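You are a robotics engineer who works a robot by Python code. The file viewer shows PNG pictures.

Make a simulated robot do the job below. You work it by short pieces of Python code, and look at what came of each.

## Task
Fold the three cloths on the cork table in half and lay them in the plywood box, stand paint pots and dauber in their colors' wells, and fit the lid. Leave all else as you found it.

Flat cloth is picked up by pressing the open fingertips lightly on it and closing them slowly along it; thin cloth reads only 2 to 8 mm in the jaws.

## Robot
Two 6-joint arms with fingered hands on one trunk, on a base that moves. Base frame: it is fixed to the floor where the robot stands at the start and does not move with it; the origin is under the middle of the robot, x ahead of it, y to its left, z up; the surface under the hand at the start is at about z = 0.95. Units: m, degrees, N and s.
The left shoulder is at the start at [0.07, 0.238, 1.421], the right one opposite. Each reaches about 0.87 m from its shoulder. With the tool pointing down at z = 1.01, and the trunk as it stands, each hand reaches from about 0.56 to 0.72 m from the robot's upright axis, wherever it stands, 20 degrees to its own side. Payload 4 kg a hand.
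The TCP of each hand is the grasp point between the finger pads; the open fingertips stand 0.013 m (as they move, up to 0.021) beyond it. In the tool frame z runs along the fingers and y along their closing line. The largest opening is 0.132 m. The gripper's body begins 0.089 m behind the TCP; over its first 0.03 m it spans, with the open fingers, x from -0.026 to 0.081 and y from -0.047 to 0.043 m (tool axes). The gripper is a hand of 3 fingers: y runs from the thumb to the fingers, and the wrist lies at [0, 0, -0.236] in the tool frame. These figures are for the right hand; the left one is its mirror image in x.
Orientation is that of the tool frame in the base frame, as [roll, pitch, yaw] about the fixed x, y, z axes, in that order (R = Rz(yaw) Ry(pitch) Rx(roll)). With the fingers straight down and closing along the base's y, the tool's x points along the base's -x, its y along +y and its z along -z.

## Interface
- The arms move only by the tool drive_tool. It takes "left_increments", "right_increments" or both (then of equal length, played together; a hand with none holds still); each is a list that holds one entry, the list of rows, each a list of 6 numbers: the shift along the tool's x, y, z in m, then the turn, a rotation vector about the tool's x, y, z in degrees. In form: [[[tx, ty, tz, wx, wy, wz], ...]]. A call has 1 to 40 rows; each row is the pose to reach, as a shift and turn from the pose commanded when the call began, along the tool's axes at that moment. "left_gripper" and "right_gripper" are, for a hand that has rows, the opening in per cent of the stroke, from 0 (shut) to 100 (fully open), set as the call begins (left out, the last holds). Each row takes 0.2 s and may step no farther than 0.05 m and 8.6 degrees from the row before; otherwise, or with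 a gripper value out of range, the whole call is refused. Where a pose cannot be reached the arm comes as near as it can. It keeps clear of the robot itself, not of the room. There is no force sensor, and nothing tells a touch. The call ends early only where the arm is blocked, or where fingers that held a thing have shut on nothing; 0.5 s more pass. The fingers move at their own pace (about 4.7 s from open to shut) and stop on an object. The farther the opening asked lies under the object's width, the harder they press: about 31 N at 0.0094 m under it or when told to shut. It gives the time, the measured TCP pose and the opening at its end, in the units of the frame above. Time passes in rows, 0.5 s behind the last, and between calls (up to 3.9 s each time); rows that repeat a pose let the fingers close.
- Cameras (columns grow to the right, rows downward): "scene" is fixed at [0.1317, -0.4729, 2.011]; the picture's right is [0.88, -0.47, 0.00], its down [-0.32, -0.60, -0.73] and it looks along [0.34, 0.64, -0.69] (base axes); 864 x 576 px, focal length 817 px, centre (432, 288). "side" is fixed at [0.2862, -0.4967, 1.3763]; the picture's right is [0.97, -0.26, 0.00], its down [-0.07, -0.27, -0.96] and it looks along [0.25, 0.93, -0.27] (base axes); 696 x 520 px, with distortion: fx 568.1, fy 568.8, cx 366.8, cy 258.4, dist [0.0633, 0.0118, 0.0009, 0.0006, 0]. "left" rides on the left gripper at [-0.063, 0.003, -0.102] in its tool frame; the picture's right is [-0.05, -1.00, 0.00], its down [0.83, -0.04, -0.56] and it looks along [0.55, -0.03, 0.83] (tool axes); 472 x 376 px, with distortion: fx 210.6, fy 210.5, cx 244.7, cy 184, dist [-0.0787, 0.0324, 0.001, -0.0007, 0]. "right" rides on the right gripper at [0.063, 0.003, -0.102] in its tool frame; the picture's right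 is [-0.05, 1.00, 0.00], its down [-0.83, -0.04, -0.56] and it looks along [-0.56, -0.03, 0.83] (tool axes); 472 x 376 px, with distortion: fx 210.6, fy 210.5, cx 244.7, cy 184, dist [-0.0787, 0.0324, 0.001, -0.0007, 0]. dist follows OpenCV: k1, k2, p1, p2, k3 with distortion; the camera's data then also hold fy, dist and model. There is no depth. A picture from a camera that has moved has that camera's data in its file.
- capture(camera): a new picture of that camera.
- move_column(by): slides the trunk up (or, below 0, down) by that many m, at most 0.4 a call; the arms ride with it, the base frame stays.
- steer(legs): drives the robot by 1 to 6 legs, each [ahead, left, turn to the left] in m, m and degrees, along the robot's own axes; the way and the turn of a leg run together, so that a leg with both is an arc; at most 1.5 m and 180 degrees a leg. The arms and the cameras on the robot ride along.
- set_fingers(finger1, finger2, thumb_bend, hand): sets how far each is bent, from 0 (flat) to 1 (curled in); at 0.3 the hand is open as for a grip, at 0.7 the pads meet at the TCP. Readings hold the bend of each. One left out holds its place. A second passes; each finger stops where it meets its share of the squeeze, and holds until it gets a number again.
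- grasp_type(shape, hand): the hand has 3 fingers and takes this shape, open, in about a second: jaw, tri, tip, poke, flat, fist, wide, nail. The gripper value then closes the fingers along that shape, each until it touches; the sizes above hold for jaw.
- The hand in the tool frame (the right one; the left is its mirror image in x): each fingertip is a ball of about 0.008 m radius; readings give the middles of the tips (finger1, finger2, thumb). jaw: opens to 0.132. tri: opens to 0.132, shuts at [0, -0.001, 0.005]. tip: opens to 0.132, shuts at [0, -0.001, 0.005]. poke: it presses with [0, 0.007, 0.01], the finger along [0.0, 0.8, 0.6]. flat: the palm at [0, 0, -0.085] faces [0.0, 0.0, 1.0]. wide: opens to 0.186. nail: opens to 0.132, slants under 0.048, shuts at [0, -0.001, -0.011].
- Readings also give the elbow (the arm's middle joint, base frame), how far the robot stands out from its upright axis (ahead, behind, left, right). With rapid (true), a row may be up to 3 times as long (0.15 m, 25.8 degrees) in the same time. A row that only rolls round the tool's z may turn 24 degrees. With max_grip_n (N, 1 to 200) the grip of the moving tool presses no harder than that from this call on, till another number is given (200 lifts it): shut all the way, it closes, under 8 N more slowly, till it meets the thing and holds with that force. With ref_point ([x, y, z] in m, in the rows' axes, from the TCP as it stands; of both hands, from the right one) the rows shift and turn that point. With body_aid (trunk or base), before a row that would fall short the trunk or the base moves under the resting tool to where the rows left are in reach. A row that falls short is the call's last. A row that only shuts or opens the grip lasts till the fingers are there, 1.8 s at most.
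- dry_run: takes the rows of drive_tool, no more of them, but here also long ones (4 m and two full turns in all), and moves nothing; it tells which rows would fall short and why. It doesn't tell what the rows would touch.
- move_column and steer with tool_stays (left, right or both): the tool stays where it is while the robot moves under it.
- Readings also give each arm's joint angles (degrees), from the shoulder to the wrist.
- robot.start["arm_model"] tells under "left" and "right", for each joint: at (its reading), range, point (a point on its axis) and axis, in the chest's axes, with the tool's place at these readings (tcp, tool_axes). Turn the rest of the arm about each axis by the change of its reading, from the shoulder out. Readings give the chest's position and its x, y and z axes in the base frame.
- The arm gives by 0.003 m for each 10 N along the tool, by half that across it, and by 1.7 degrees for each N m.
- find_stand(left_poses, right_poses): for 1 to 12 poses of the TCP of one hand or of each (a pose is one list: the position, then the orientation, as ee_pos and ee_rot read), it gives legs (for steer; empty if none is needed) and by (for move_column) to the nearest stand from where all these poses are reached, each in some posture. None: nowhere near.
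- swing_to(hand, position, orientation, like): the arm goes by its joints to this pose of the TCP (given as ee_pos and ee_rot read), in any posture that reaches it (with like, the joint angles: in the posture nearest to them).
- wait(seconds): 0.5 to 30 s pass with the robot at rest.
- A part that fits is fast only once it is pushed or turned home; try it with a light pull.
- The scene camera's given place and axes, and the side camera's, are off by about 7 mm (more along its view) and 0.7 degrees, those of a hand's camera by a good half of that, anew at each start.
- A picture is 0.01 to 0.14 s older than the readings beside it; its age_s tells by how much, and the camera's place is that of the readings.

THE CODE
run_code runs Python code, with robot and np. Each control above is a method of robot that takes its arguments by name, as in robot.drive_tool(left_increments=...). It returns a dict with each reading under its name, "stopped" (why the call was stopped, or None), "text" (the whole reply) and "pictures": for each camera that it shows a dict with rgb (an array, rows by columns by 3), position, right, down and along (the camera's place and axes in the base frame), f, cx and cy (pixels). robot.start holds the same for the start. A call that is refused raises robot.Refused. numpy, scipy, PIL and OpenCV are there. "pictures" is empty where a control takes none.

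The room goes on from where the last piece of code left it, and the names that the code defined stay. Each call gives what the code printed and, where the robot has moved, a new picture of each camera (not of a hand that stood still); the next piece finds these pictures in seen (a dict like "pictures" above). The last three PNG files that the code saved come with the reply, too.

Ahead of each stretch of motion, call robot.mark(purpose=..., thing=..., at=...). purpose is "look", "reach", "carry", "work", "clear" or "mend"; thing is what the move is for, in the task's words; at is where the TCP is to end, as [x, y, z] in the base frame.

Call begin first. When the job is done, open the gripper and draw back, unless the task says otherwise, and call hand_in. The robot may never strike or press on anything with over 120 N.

Request:
begin()

```text
The code runs in /workdir/runs/start0.
time: 0.0
left_ee_pos: [0.4032, 0.4689, 1.3302]
left_ee_rot: [-179.8, -0.1, 179.9]
left_opening: 0.1318
left_shape: jaw
left_bend: [0.3, 0.3, 0.3]
left_fingertips: [[-0.0118, 0.0738, 0.0053], [0.0123, 0.0737, 0.0052], [-0.0004, -0.0752, 0.0044]]
left_joint angles: [4.7, 117.5, 0.0, 106.7, -62.2, 86.9, -75.4]
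left_elbow: [0.088, 0.522, 1.572]
right_ee_pos: [0.6192, -0.0476, 0.9862]
right_ee_rot: [-180.0, -0.1, -180.0]
right_opening: 0.1318
right_shape: jaw
right_bend: [0.3, 0.3, 0.3]
right_fingertips: [[0.0123, 0.0742, 0.0043], [-0.0119, 0.0733, 0.0052], [-0.0003, -0.0755, 0.0033]]
right_joint angles: [46.6, -19.5, 0.0, 45.0, -13.2, -93.1, -76.3]
right_elbow: [0.31, -0.131, 1.236]
trunk travel left (down, up): [-0.867, 0.073]
robot x, y, heading: [-0.0008, 0.0036, 0.2]
stands out: [0.66, 0.24, 0.6, 0.3]
chest position: [0.0036, 0.0022, 1.421]
chest axes: [[1.0, 0.0, -0.0026], [0.0, 1.0, -0.0016], [0.0026, 0.0016, 1.0]]
at 0 s; pictures: scene, right, left, side
```

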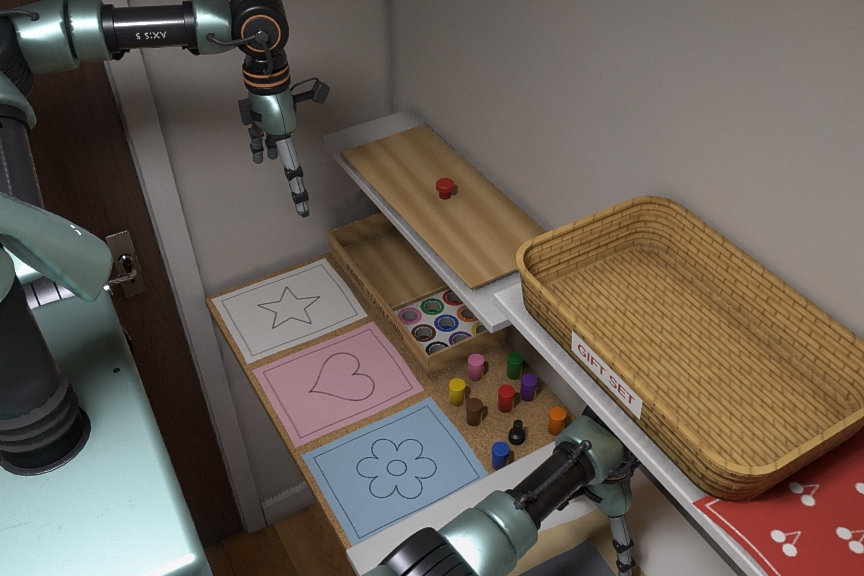

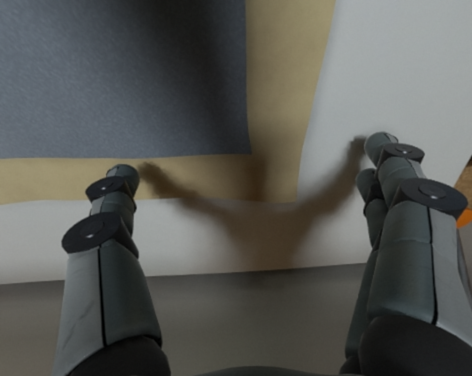

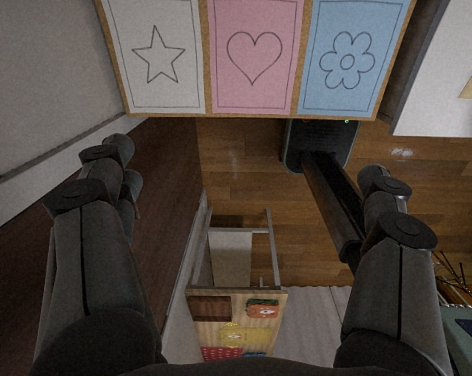

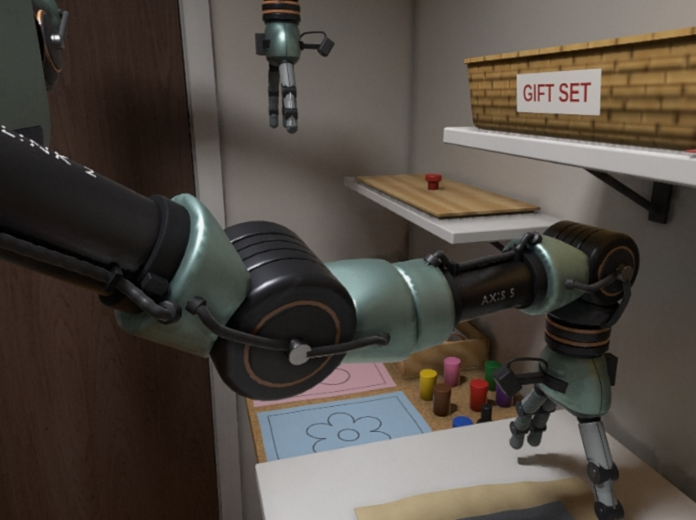

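```python
import numpy as np, cv2, os, json
from PIL import Image
print(os.getcwd())
S=robot.start
for k,v in S.items():
    if k not in('pictures','text'): print(k, v)
for n,p in S['pictures'].items():
    print(n,{k:(v if k!='rgb' else v.shape) for k,v in p.items()})
    Image.fromarray(p['rgb']).save(f's0_{n}.png')
im=S['pictures']['scene']['rgb']
Image.fromarray(im[200:560,190:620]).resize((1290,1080),Image.LANCZOS).save('z1.png')
Image.fromarray(im[90:400,300:620]).resize((1280,1240),Image.LANCZOS).save('z2.png')
Image.fromarray(S['pictures']['side']['rgb'][150:500,230:620]).resize((1170,1050),Image.LANCZOS).save('z3.png')
```

```text
/workdir/runs/start0
stopped None
time 0.0
left_ee_pos [0.4032, 0.4689, 1.3302]
left_ee_rot [-179.8, -0.1, 179.9]
left_opening 0.1318
left_shape jaw
left_bend [0.3, 0.3, 0.3]
left_fingertips [[-0.0118, 0.0738, 0.0053], [0.0123, 0.0737, 0.0052], [-0.0004, -0.0752, 0.0044]]
left_joint angles [4.7, 117.5, 0.0, 106.7, -62.2, 86.9, -75.4]
left_elbow [0.088, 0.522, 1.572]
right_ee_pos [0.6192, -0.0476, 0.9862]
right_ee_rot [-180.0, -0.1, -180.0]
right_opening 0.1318
right_shape jaw
right_bend [0.3, 0.3, 0.3]
right_fingertips [[0.0123, 0.0742, 0.0043], [-0.0119, 0.0733, 0.0052], [-0.0003, -0.0755, 0.0033]]
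right_joint angles [46.6, -19.5, 0.0, 45.0, -13.2, -93.1, -76.3]
right_elbow [0.31, -0.131, 1.236]
trunk travel left (down, up) [-0.867, 0.073]
robot x, y, heading [-0.0008, 0.0036, 0.2]
stands out [0.66, 0.24, 0.6, 0.3]
chest position [0.0036, 0.0022, 1.421]
chest axes [[1.0, 0.0, -0.0026], [0.0, 1.0, -0.0016], [0.0026, 0.0016, 1.0]]
arm_model {'left': {'at': [4.73, 117.52, 0.0, 106.66, -62.15, 86.92, -75.37], 'range': [[-66.0, 170.0], [-23.0, 147.0], [0.0, 0.0], [2.0, 144.0], [-164.0, 164.0], [-115.0, 115.0], [-172.0, 172.0]], 'point': [[0.0663, 0.1656, 0.0009], [0.0663, 0.2354, 0.001], [0.0626, 0.3206, 0.0454], [0.0836, 0.5195, 0.1516], [0.1885, 0.5192, 0.1604], [0.3957, 0.4647, 0.1495], [0.3958, 0.4647, 0.0945]], 'axis': [[0.0, -1.0, -0.0016], [0.9964, -0.0001, 0.0851], [0.0, 0.0, 0.0], [0.0754, 0.4635, -0.8829], [-0.9658, 0.2542, 0.0509], [0.2545, 0.9671, 0.0004], [-0.0028, 0.0004, 1.0]], 'slides': [False, False, False, False, False, False, False], 'tcp': [0.3963, 0.4646, -0.0869], 'tool_axes': [[-1.0, 0.0019, -0.0028], [0.0019, 1.0, -0.0004], [0.0028, -0.0004, -1.0]]}, 'right': {'at': [46.64, -19.48, 0.0, 44.99, -13.23, -93.12, -76.34], 'range': [[-66.0, 170.0], [-23.0, 147.0], [0.0, 0.0], [2.0, 144.0], [-164.0, 164.0], [-115.0, 115.0], [-172.0, 172.0]], 'point': [[0.0664, -0.1701, 0.0003], [0.0664, -0.2399, 0.0002], [0.1324, -0.2077, -0.0618], [0.3071, -0.1327, -0.1847], [0.4051, -0.1018, -0.2078], [0.6131, -0.0513, -0.1951], [0.6134, -0.0512, -0.2501]], 'axis': [[0.0, -1.0, -0.0016], [-0.6847, 0.0011, -0.7288], [0.0, 0.0, 0.0], [0.243, -0.9424, -0.2298], [0.97, 0.2357, 0.0592], [0.2362, -0.9717, -0.0013], [0.0042, 0.0024, -1.0]], 'slides': [False, False, False, False, False, False, False], 'tcp': [0.6141, -0.0507, -0.4314], 'tool_axes': [[-1.0, -0.0001, -0.0042],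 [-0.0001, 1.0, 0.0024], [0.0042, 0.0024, -1.0]]}}
scene {'position': array([ 0.1317, -0.4729,  2.011 ]), 'right': array([ 0.881 , -0.4731,  0.    ]), 'down': array([-0.3244, -0.6041, -0.7279]), 'along': array([ 0.3444,  0.6412, -0.6857]), 'f': 817.4, 'cx': 432.0, 'cy': 288.0, 'age_s': 0.023, 'rgb': (576, 864, 3)}
right {'position': array([ 0.5569, -0.0442,  1.0885]), 'right': array([ 0.051 ,  0.9987, -0.0028]), 'down': array([ 0.8314, -0.0408,  0.5542]), 'along': array([ 0.5533, -0.0306, -0.8324]), 'f': 210.6, 'cx': 244.7, 'cy': 184.0, 'fy': 210.5, 'dist': array([-0.0787,  0.0324,  0.001 , -0.0007,  0.    ]), 'model': 'radial', 'age_s': 0.046, 'rgb': (376, 472, 3)}
left {'position': array([0.4665, 0.4732, 1.4317]), 'right': array([ 0.0513, -0.9986,  0.0052]), 'down': array([-0.8291, -0.0397,  0.5577]), 'along': array([-0.5567, -0.033 , -0.8301]), 'f': 210.6, 'cx': 244.7, 'cy': 184.0, 'fy': 210.5, 'dist': array([-0.0787,  0.0324,  0.001 , -0.0007,  0.    ]), 'model': 'radial', 'age_s': 0.016, 'rgb': (376, 472, 3)}
side {'position': array([ 0.2862, -0.4967,  1.3763]), 'right': array([ 0.9667, -0.2559,  0.    ]), 'down': array([-0.0702, -0.2652, -0.9616]), 'along': array([ 0.2461,  0.9296, -0.2743]), 'f': 568.1, 'cx': 366.8, 'cy': 258.4, 'fy': 568.8, 'dist': array([0.0633, 0.0118, 0.0009, 0.0006, 0.    ]), 'model': 'radial', 'age_s': 0.027, 'rgb': (520, 696, 3)}
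at 0 s; pictures: z1.png, z2.png, z3.png
```

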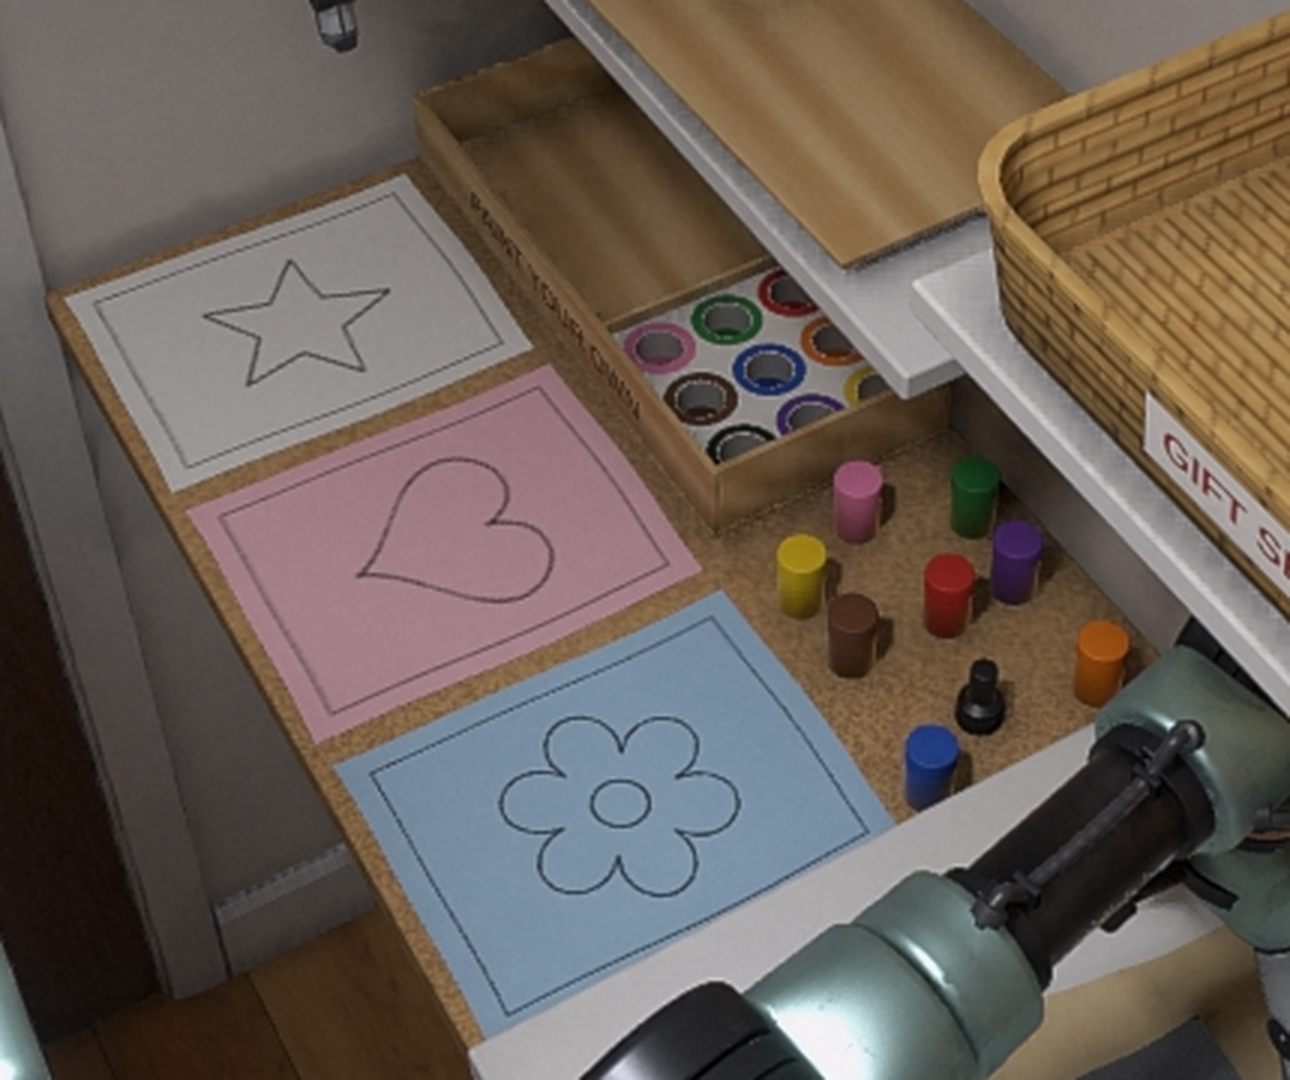

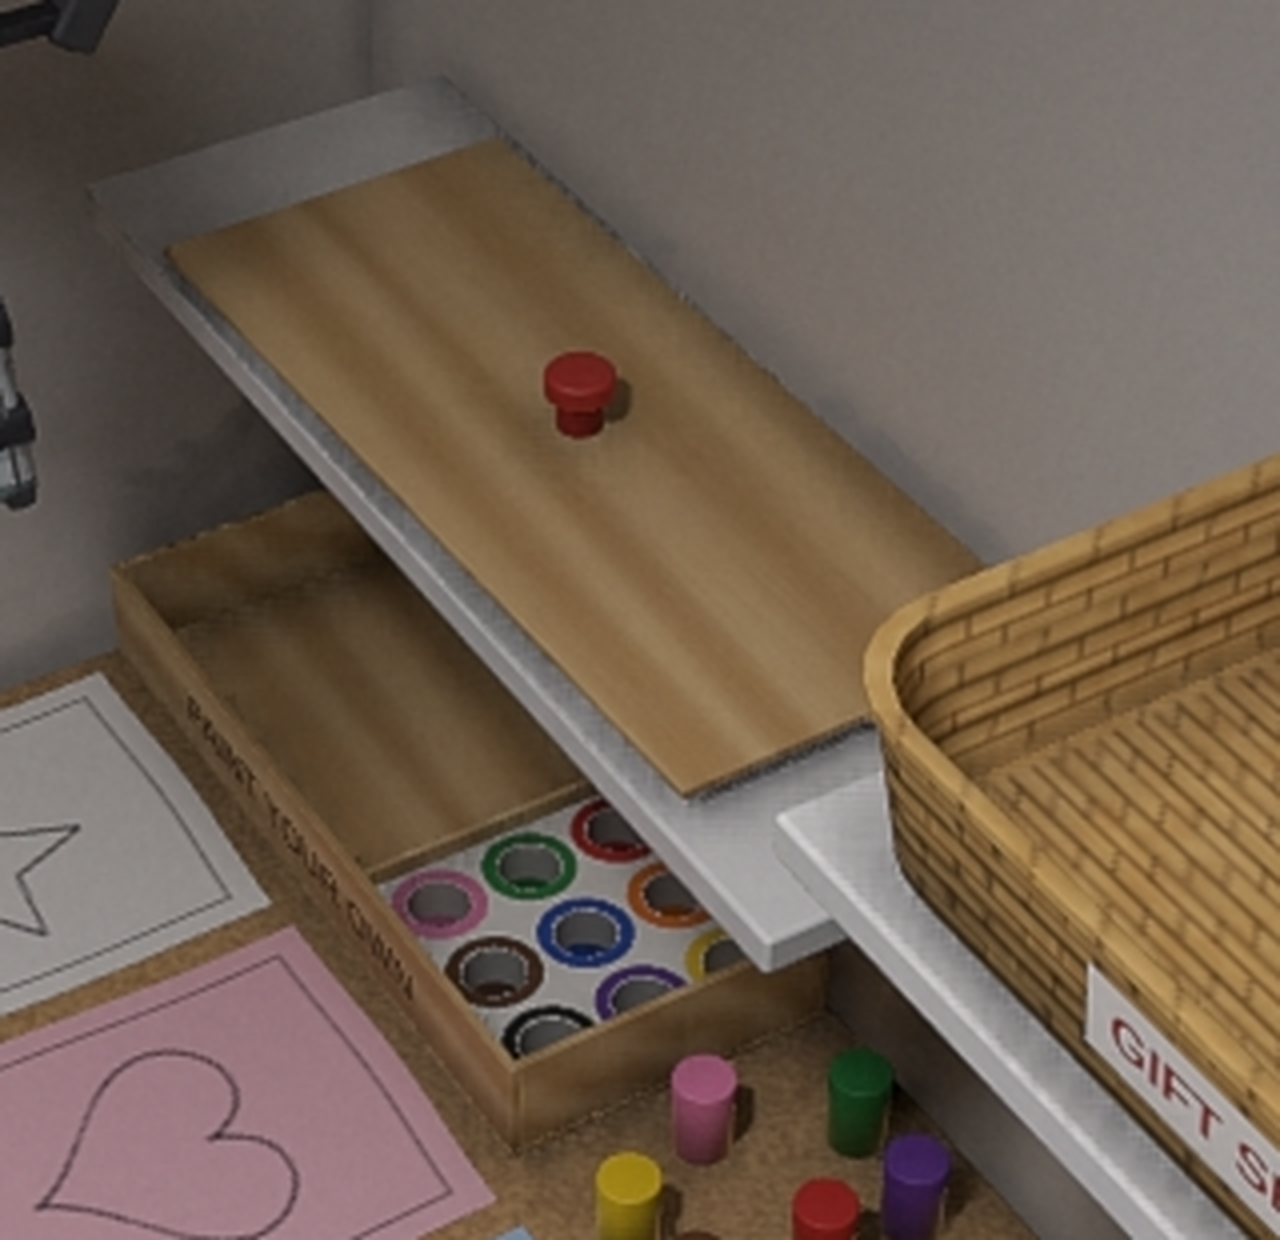

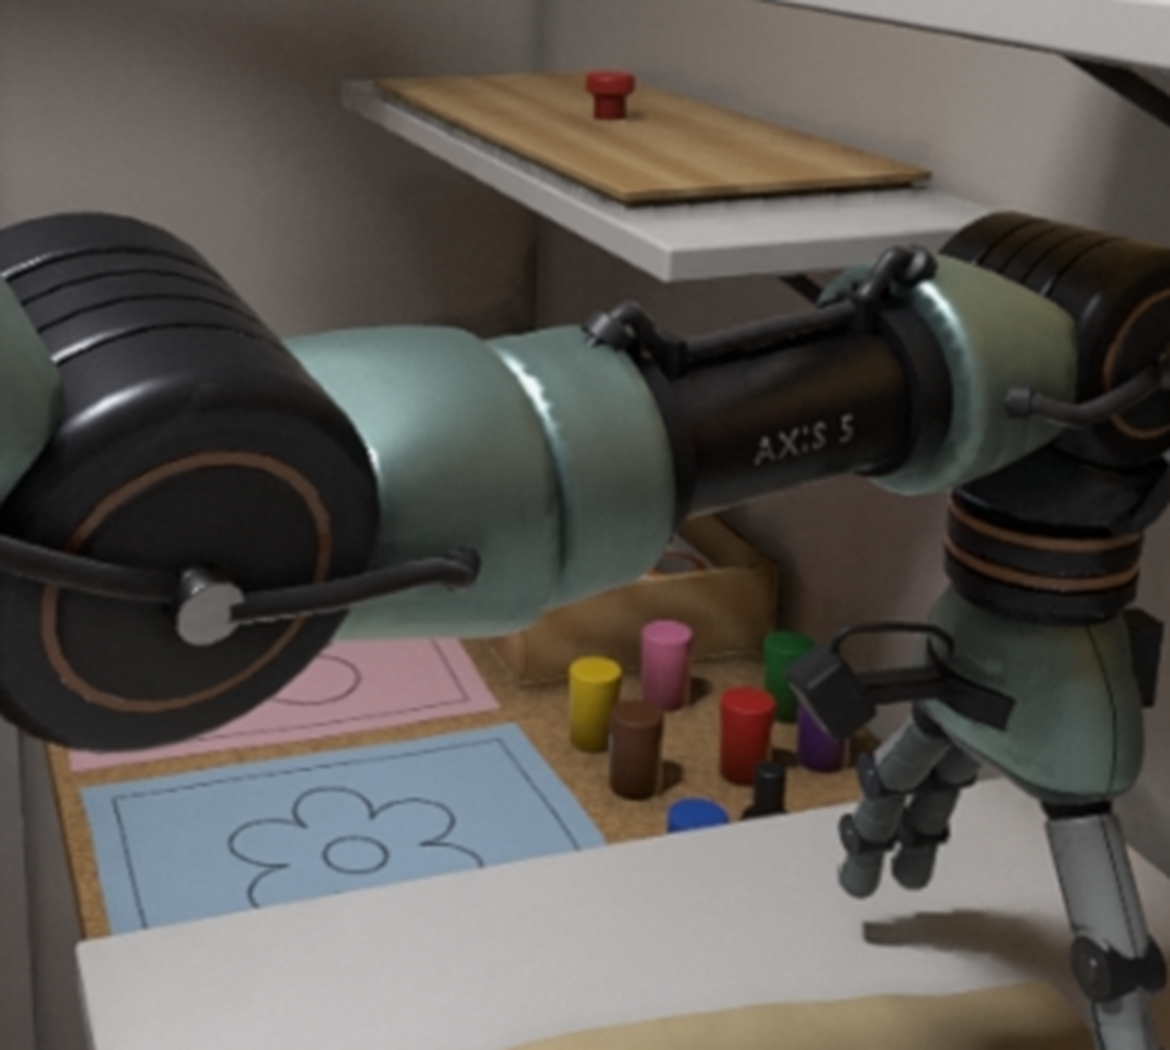

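```python
from scipy.spatial.transform import Rotation as Rot
np.set_printoptions(precision=4,suppress=True,linewidth=160)
def Kd(p):
    K=np.array([[p['f'],0,p['cx']],[0,p.get('fy',p['f']),p['cy']],[0,0,1.]])
    d=np.array(p.get('dist',np.zeros(5)),float)
    return K,d
def Rc(p): return np.stack([p['right'],p['down'],p['along']],1)
def ray(p,uv):
    K,d=Kd(p)
    n=cv2.undistortPointsIter(np.array([[uv]],float),K,d,None,None,(cv2.TERM_CRITERIA_COUNT|cv2.TERM_CRITERIA_EPS,50,1e-9))[0,0]
    v=Rc(p)@np.array([n[0],n[1],1.]); return v/np.linalg.norm(v)
def onz(p,uv,z):
    r=ray(p,uv); o=np.array(p['position']); return o+r*(z-o[2])/r[2]
def proj(p,X):
    K,d=Kd(p); X=np.atleast_2d(np.array(X,float))
    Y=(X-p['position'])@Rc(p)
    return cv2.projectPoints(Y,np.zeros(3),np.zeros(3),K,d)[0][:,0]
def tri(*obs):
    A=np.zeros((3,3));b=np.zeros(3)
    for p,uv in obs:
        r=ray(p,uv);M=np.eye(3)-np.outer(r,r);A+=M;b+=M@p['position']
    X=np.linalg.solve(A,b)
    return X,[np.round(proj(p,X)[0]-uv,1) for p,uv in obs]
def zoom(p,box,s,fn,grid=0):
    im=p['rgb'] if isinstance(p,dict) else p
    x0,y0,x1,y1=box
    c=Image.fromarray(im[y0:y1,x0:x1]).resize((int((x1-x0)*s),int((y1-y0)*s)),Image.BICUBIC)
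    c=np.array(c)
    if grid:
        for x in range((x0//grid+1)*grid,x1,grid):
            X=int((x-x0+.5)*s); cv2.line(c,(X,0),(X,8),(255,255,0),1); cv2.putText(c,str(x),(X-12,20),0,.4,(255,255,0),1)
        for y in range((y0//grid+1)*grid,y1,grid):
            Y=int((y-y0+.5)*s); cv2.line(c,(0,Y),(8,Y),(255,255,0),1); cv2.putText(c,str(y),(10,Y+4),0,.4,(255,255,0),1)
    Image.fromarray(c).save(fn)
P0=S['pictures']; sc,sd,lf=P0['scene'],P0['side'],P0['left']
z1=lambda x,y:(190+x/3-.33,200+y/3-.33)
z2=lambda x,y:(300+x/4-.375,90+y/4-.375)
z3=lambda x,y:(230+x/3-.33,150+y/3-.33)
for n,a,b in [('knob',z2(580,375),z3(610,78)),('yellow',z1(801,553),z3(595,668)),('pink',z1(858,478),z3(666,631)),('red',z1(949,574),z3(747,699)),('brown',z1(853,612),z3(636,712)),('blue',z1(932,746),z3(697,812)),
  ('blue c far',z1(722,591),z3(517,724)),('blue c near',z1(335,765),z3(81,789)),('pink c',z1(701,570),z3(499,707)),('flower',z1(620,803),z3(356,855)),('shelf c',z2(768,947),z3(668,252)),('lid c',z2(688,794),z3(626,194)),('lid c2',z2(165,250),z3(377,79)),('white table c',z1(470,1048),z3(77,944)),('box bot',z1(718,530),z3(522,685)),('upper shelf',z2(778,817),(444,128))]:
    print(n,*tri((sc,a),(sd,b)))
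zoom(lf,(80,0,440,140),4,'z1.png',20)
zoom(lf,(0,0,472,376),3,'z2.png',20)
```

```text
knob [0.6557 0.4531 1.2393] [array([ 2.2, -0.6]), array([-1.9,  0.4])]
yellow [0.5979 0.2998 0.9388] [array([ 1.8, -0.6]), array([-1.9,  0.4])]
pink [0.6549 0.3341 0.9379] [array([ 1.4, -0.4]), array([-1.4,  0.2])]
red [0.6628 0.2463 0.9396] [array([ 1.7, -0.4]), array([-1.8,  0.3])]
brown [0.6019 0.2495 0.9384] [array([ 1.6, -0.4]), array([-1.7,  0.3])]
blue [0.592  0.1507 0.9411] [array([ 1.6, -0.4]), array([-1.8,  0.3])]
blue c far [0.563  0.3292 0.8938] [array([ 2. , -0.7]), array([-2. ,  0.5])]
blue c near [0.3197 0.3233 0.8935] [array([ 2. , -1.3]), array([-2.3,  0.9])]
pink c [0.5587 0.348  0.8952] [array([ 1.8, -0.6]), array([-1.8,  0.4])]
flower [0.4458 0.2269 0.8937] [array([ 2.1, -1. ]), array([-2.4,  0.8])]
shelf c [0.5768 0.1761 1.2025] [array([ 2.3, -0.5]), array([-2.4,  0.5])]
lid c [0.5844 0.2448 1.2144] [array([ 2.1, -0.5]), array([-2.1,  0.4])]
lid c2 [0.559  0.6448 1.2168] [array([ 2.7, -0.9]), array([-2.3,  0.5])]
white table c [0.3053 0.0983 0.9591] [array([ 2.1, -1.5]), array([-2.9,  1.2])]
box bot [0.5811 0.3705 0.8949] [array([ 1.2, -0.4]), array([-1.2,  0.3])]
upper shelf [0.5319 0.1093 1.3409] [array([ 2.8, -0.6]), array([-3. ,  0.7])]
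at 0 s; pictures: z1.png, z2.png
```

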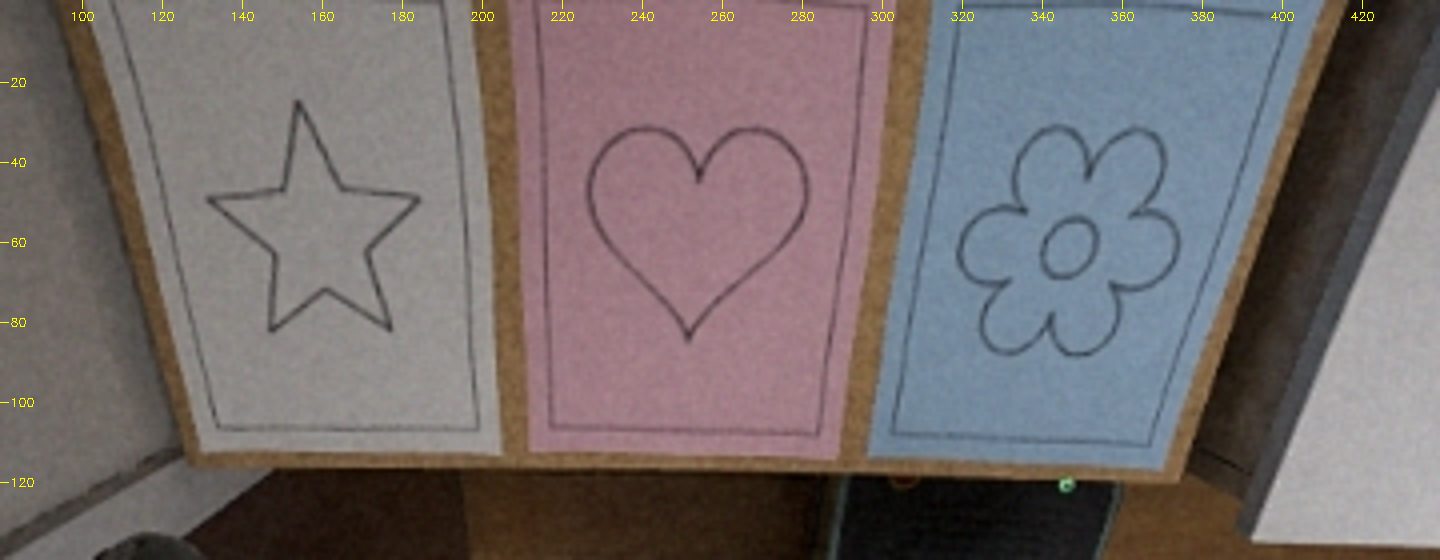

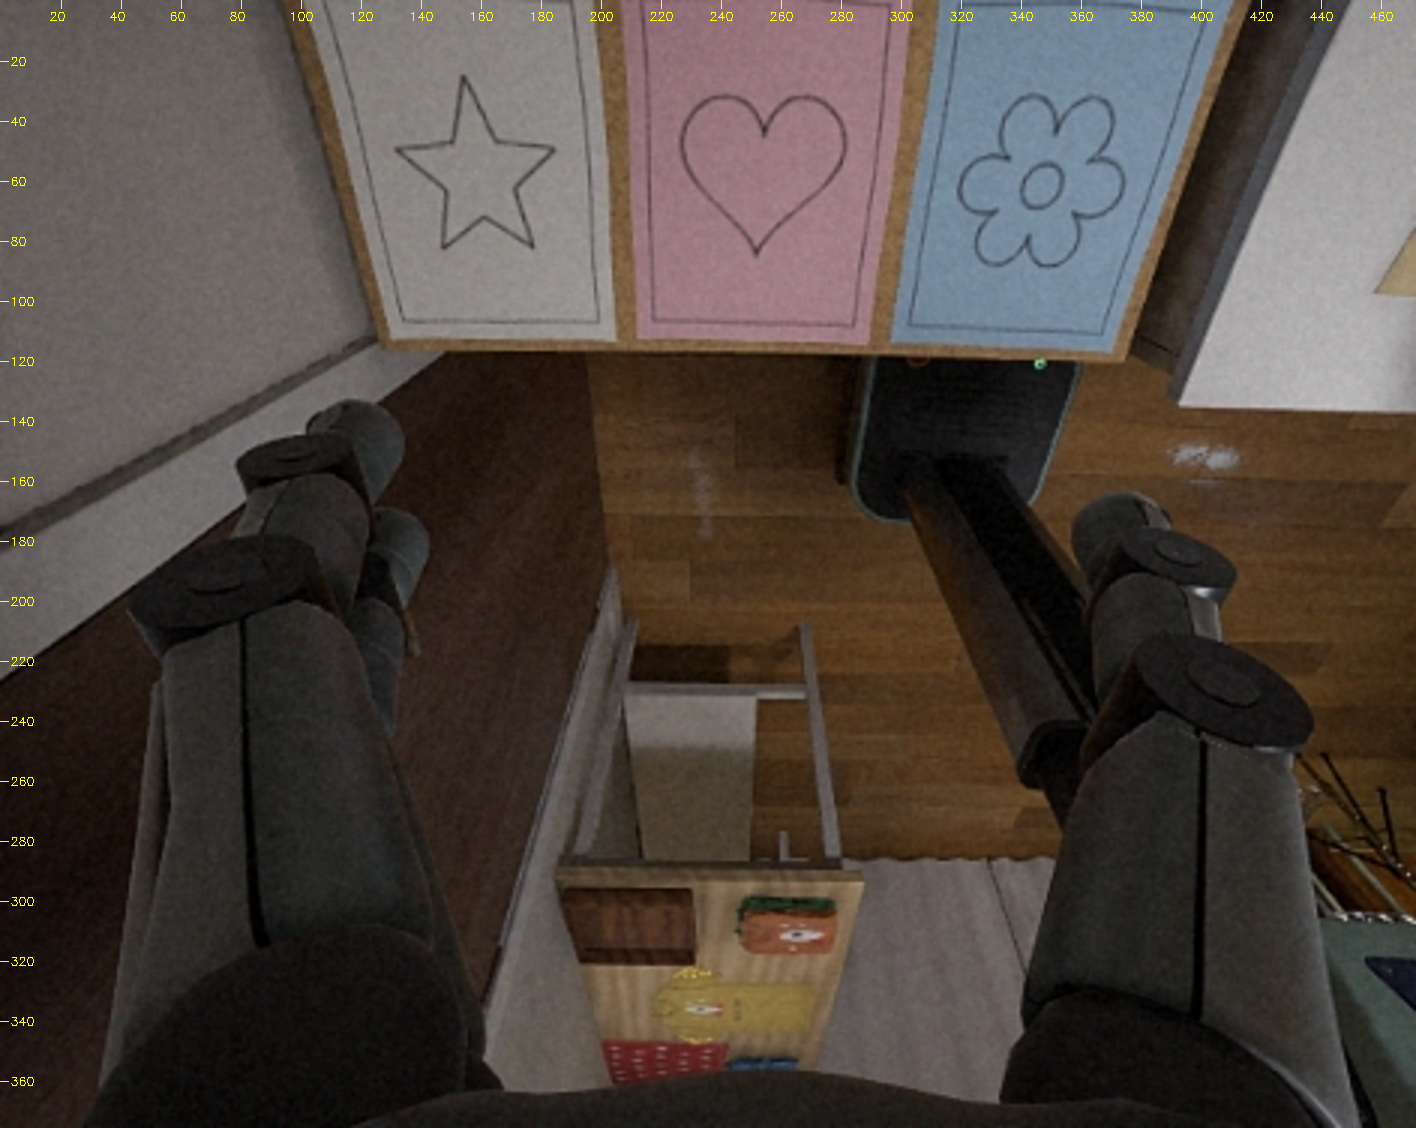

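```python
zl=lambda x,y:(80+x/4-.375,y/4-.375)
print('three-cam check')
for n,a,b in [('star top',z1(390,290),zl(298,101)),('star l',z1(291,260),zl(207,199)),('star r',z1(365,372),zl(421,199)),('star bl',z1(204,316),zl(272,331)),('star br',z1(248,385),zl(391,331)),
 ('heart tip',z1(358,575),zl(689,342)),('heart notch',z1(490,523),zl(699,181)),('flower',z1(620,803),zl(1070,246)),('white nl',z1(65,297),zl(202,451)),('white nr',z1(173,491),zl(502,454)),('pink nl',z1(187,512),zl(530,451)),('pink nr',z1(316,743),zl(838,458)),('blue nl',z1(335,765),zl(867,456)),('table nl',z1(48,297),zl(190,465))]:
    print(n,*tri((sc,a),(lf,b)))
zt=0.893
for n,a in [('white fl',z1(405,174)),('white fr',z1(533,349)),('pink fl',z1(551,365)),('pink fr',z1(701,570)),('box fl bot',z1(420,160)),('box fr bot',z1(718,530)),('box br bot',z1(950,430)),('table back',z1(1150,650))]:
    print(n,onz(sc,a,zt))
print('blue nr',onz(lf,zl(1163,469),zt),'table nr',onz(lf,zl(1180,482),zt))
for z in (0.94,0.945,0.95):
    print(z,[onz(sc,a,z) for a in (z1(416,95),z1(718,468),z1(603,322))])
print('box top br',*tri((sc,z1(948,378)),(sd,z3(776,565))))
print('shelf',[onz(sc,a,1.2025) for a in (z2(88,190),z2(440,75),z2(768,947))])
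print('lid',[onz(sc,a,1.215) for a in (z2(165,250),z2(498,138),z2(688,794))], onz(sd,z3(930,175),1.215))
print('wall base', [onz(sc,a,0) for a in [(262,527),(300,512),(243,533),(208,546)]])
lz=lambda x,y:(x/3,y/3)
print('floor pts left cam',[onz(lf,lz(*a),0) for a in [(587,360),(608,560),(637,622),(803,622),(850,490),(905,520),(1040,500),(1080,365)]])
print('base',[onz(lf,lz(*a),0.2) for a in [(850,490),(905,520),(1040,500),(1080,365),(870,360)]])
print('table behind', [onz(lf,lz(*a),0.75) for a in [(557,860),(862,880)]])
zoom(sc,(0,0,432,576),2,'z1.png',40)
zoom(sc,(432,0,864,576),2,'z2.png',40)
zoom(sd,(0,0,696,520),2,'z3.png',40)
```

```text
three-cam check
star top [0.4955 0.6692 0.8782] [array([ 2.4, -0. ]), array([-0.5,  2.4])]
star l [0.4482 0.7316 0.874 ] [array([2.1, 0.3]), array([-0.6,  1.8])]
star r [0.452  0.6073 0.8769] [array([2.3, 0.1]), array([-0.6,  2. ])]
star bl [0.3782 0.7079 0.8732] [array([2.3, 0.6]), array([-0.8,  1.6])]
star br [0.3811 0.6327 0.8755] [array([2.1, 0.4]), array([-0.7,  1.5])]
heart tip [0.3834 0.4501 0.8802] [array([2.2, 0.1]), array([-0.7,  1.5])]
heart notch [0.4686 0.4499 0.8813] [array([ 1.9, -0.2]), array([-0.6,  1.6])]
flower [0.4495 0.2325 0.8828] [array([ 2.8, -0.6]), array([-1.2,  2. ])]
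white nl [0.3022 0.7708 0.8708] [array([2., 1.]), array([-0.9,  1.3])]
white nr [0.3087 0.5678 0.8764] [array([2.1, 0.5]), array([-0.7,  1.3])]
pink nl [0.3109 0.5496 0.8743] [array([2. , 0.5]), array([-0.6,  1.2])]
pink nr [0.3178 0.3483 0.8804] [array([2.6, 0.1]), array([-0.8,  1.5])]
blue nl [0.321  0.3295 0.8811] [array([2.2, 0.1]), array([-0.7,  1.3])]
table nl [0.292  0.7831 0.8656] [array([1.4, 0.7]), array([-0.6,  0.9])]
white fl [0.5403 0.7589 0.893 ]
white fr [0.5464 0.5622 0.893 ]
pink fl [0.5504 0.5437 0.893 ]
pink fr [0.5562 0.3496 0.893 ]
box fl bot [0.5553 0.7677 0.893 ]
box fr bot [0.5794 0.372  0.893 ]
box br bot [0.7445 0.3755 0.893 ]
table back [0.7542 0.1766 0.893 ]
blue nr [0.3325 0.1343 0.893 ] table nr [0.3249 0.1195 0.893 ]
0.94 [array([0.5619, 0.7799, 0.94  ]), array([0.583 , 0.3784, 0.94  ]), array([0.5773, 0.5195, 0.94  ])]
0.945 [array([0.5599, 0.7741, 0.945 ]), array([0.5809, 0.3744, 0.945 ]), array([0.5752, 0.5149, 0.945 ])]
0.95 [array([0.5579, 0.7682, 0.95  ]), array([0.5788, 0.3704, 0.95  ]), array([0.5731, 0.5103, 0.95  ])]
box top br [0.7345 0.3618 0.958 ] [array([ 2.3, -0.5]), array([-2.3,  0.3])]
shelf [array([0.5501, 0.7246, 1.2025]), array([0.7339, 0.7372, 1.2025]), array([0.5736, 0.1766, 1.2025])]
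lid [array([0.5547, 0.6468, 1.215 ]), array([0.723, 0.658, 1.215]), array([0.5809, 0.2446, 1.215 ])] [0.7495 0.2483 1.215 ]
wall base [array([0.2801, 0.7871, 0.    ]), array([0.3889, 0.7813, 0.    ]), array([0.2284, 0.7942, 0.    ]), array([0.133 , 0.8016, 0.    ])]
floor pts left cam [array([0.0187, 0.7791, 0.    ]), array([-0.5368,  0.7622, -0.    ]), array([-0.7562,  0.6899, -0.    ]), array([-0.7331,  0.1999,  0.    ]), array([-0.2873,  0.1283,  0.    ]), array([-0.3693, -0.0327,  0.    ]), array([-0.2893, -0.3822, -0.    ]), array([ 0.0721, -0.3648,  0.    ])]
base [array([-0.182 ,  0.1765,  0.2   ]), array([-0.2525,  0.038 ,  0.2   ]), array([-0.1837, -0.2627,  0.2   ]), array([ 0.1272, -0.2478,  0.2   ]), array([0.109, 0.18 , 0.2  ])]
table behind [array([-0.7447,  0.7599,  0.75  ]), array([-0.7938,  0.1397,  0.75  ])]
at 0 s; pictures: z1.png, z2.png, z3.png
```

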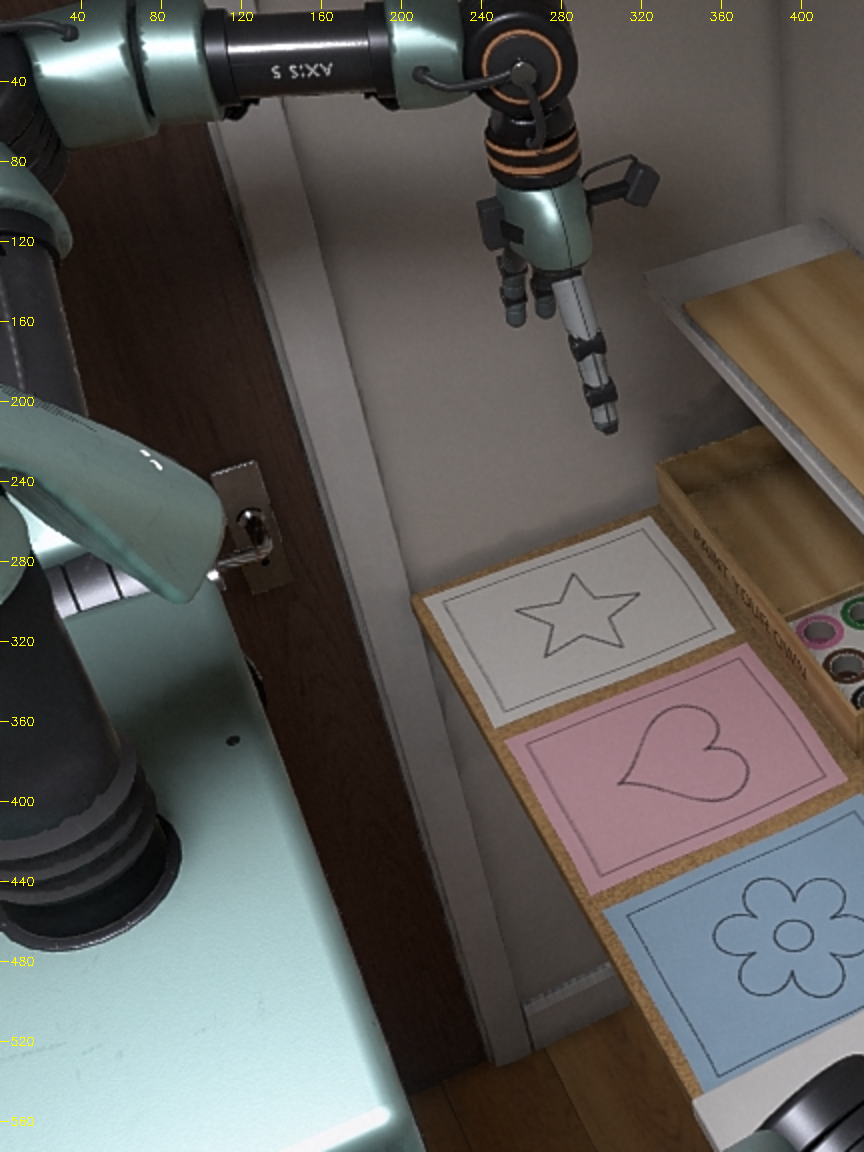

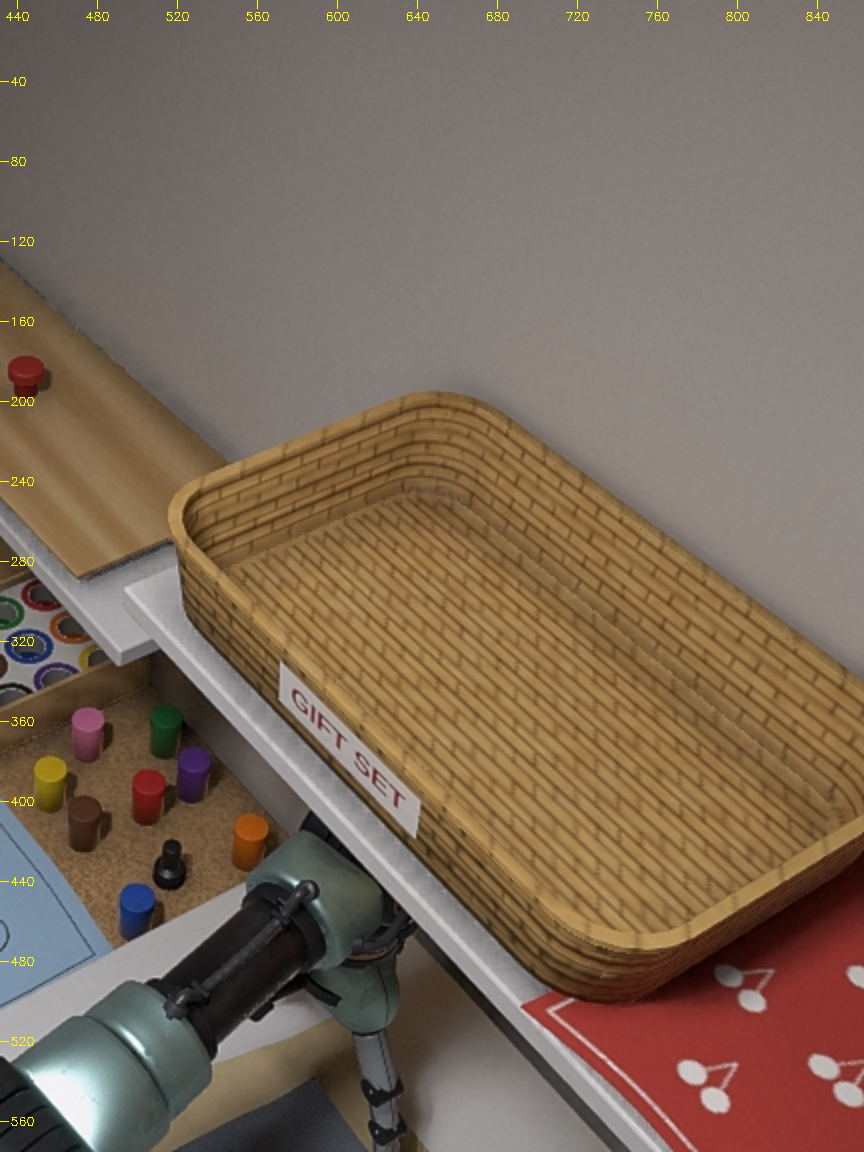

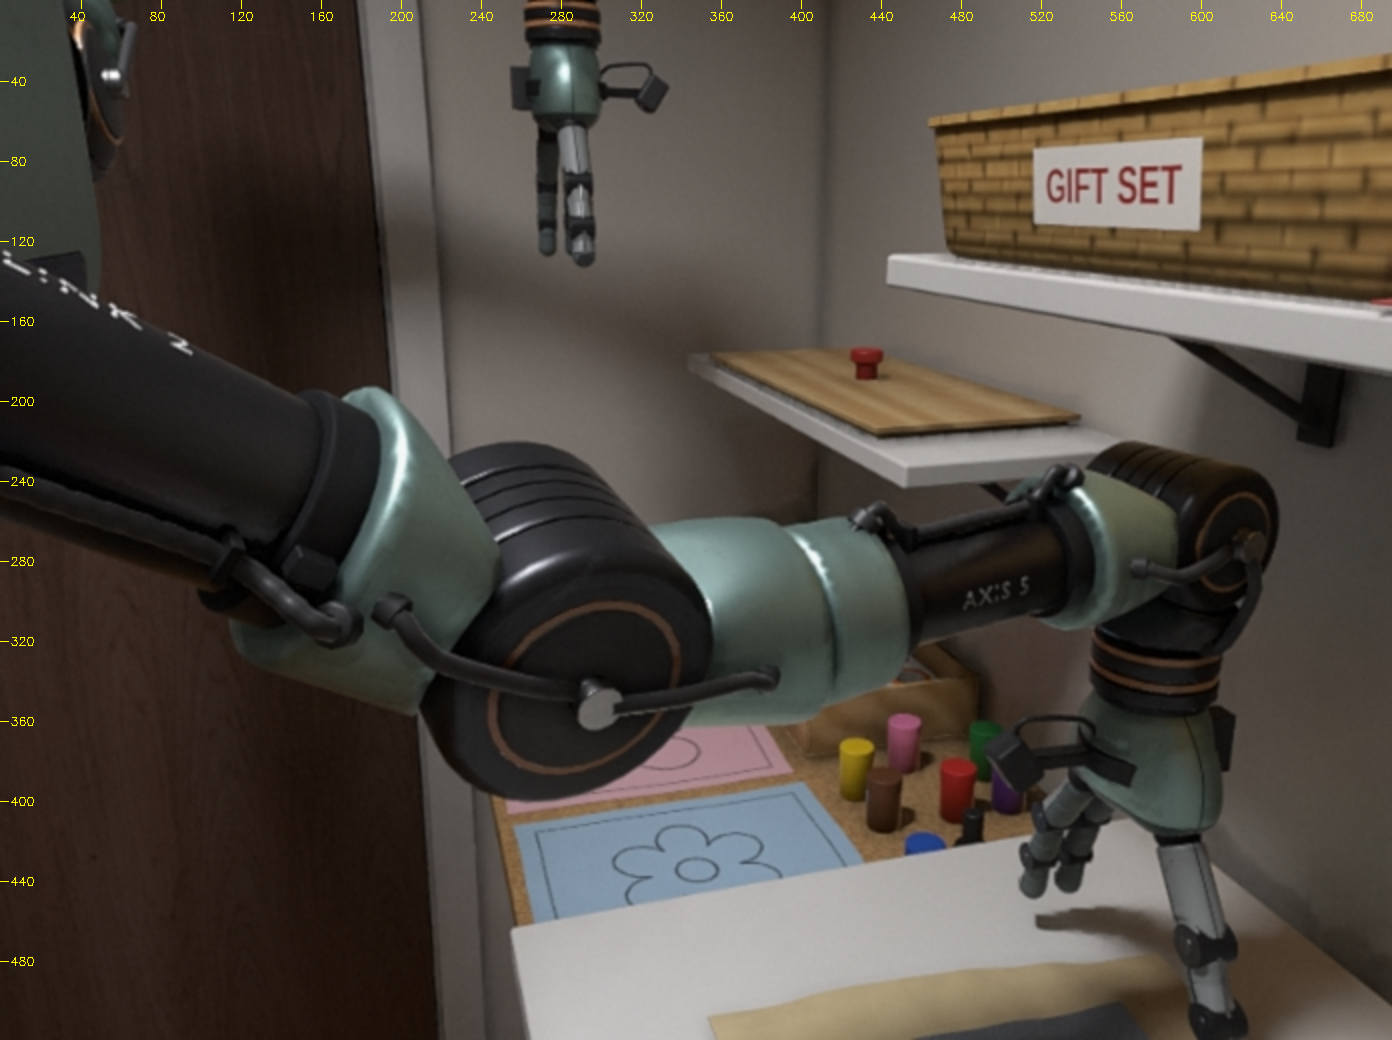

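```python
def TR(r,h): return np.array(r[h+'_ee_pos']),Rot.from_euler('xyz',r[h+'_ee_rot'],degrees=True).as_matrix()
def tips(r,h):
    p,R=TR(r,h); return np.array(r[h+'_fingertips'])@R.T+p
def marks(p,X,box,s,col=(255,0,0),rad=None):
    x0,y0,x1,y1=box
    c=np.array(Image.fromarray(p['rgb'][y0:y1,x0:x1]).resize((int((x1-x0)*s),int((y1-y0)*s)),Image.BICUBIC))
    X=np.atleast_2d(X)
    for x,u in zip(X,proj(p,X)):
        cx,cy=(u[0]-x0+.5)*s,(u[1]-y0+.5)*s
        rr=3 if rad is None else rad*p['f']/np.dot(x-p['position'],p['along'])*s
        cv2.circle(c,(int(cx),int(cy)),int(rr),col,1)
    return c
a=marks(sc,tips(S,'left'),(240,130,330,230),6,rad=.008)
b=marks(sd,tips(S,'left'),(240,60,330,160),6,rad=.008)
c=marks(sd,tips(S,'right'),(480,380,570,480),6,rad=.008)
Image.fromarray(np.hstack([a,b,c])).save('z1.png')
Image.fromarray(marks(lf,tips(S,'left'),(60,100,440,260),4,rad=.008)).save('z2.png')
Image.fromarray(marks(P0['right'],tips(S,'right'),(60,100,440,260),4,rad=.008)).save('z3.png')
print(proj(sc,tips(S,'left')),proj(sd,tips(S,'left')),proj(sd,tips(S,'right')),proj(lf,tips(S,'left')),proj(P0['right'],tips(S,'right')))
```

```text
[[277.313  150.0325]
 [261.9228 154.3021]
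 [307.401  205.3793]] [[287.1583 125.8247]
 [273.4415 125.8677]
 [291.8061 129.8203]] [[517.2002 444.7802]
 [536.209  443.0462]
 [613.4755 537.2871]] [[115.592  148.7574]
 [126.4153 184.3704]
 [368.4285 178.3628]] [[376.2071 147.6376]
 [363.0135 182.8568]
 [120.7043 178.7076]]
at 0 s; pictures: z1.png, z2.png, z3.png
```

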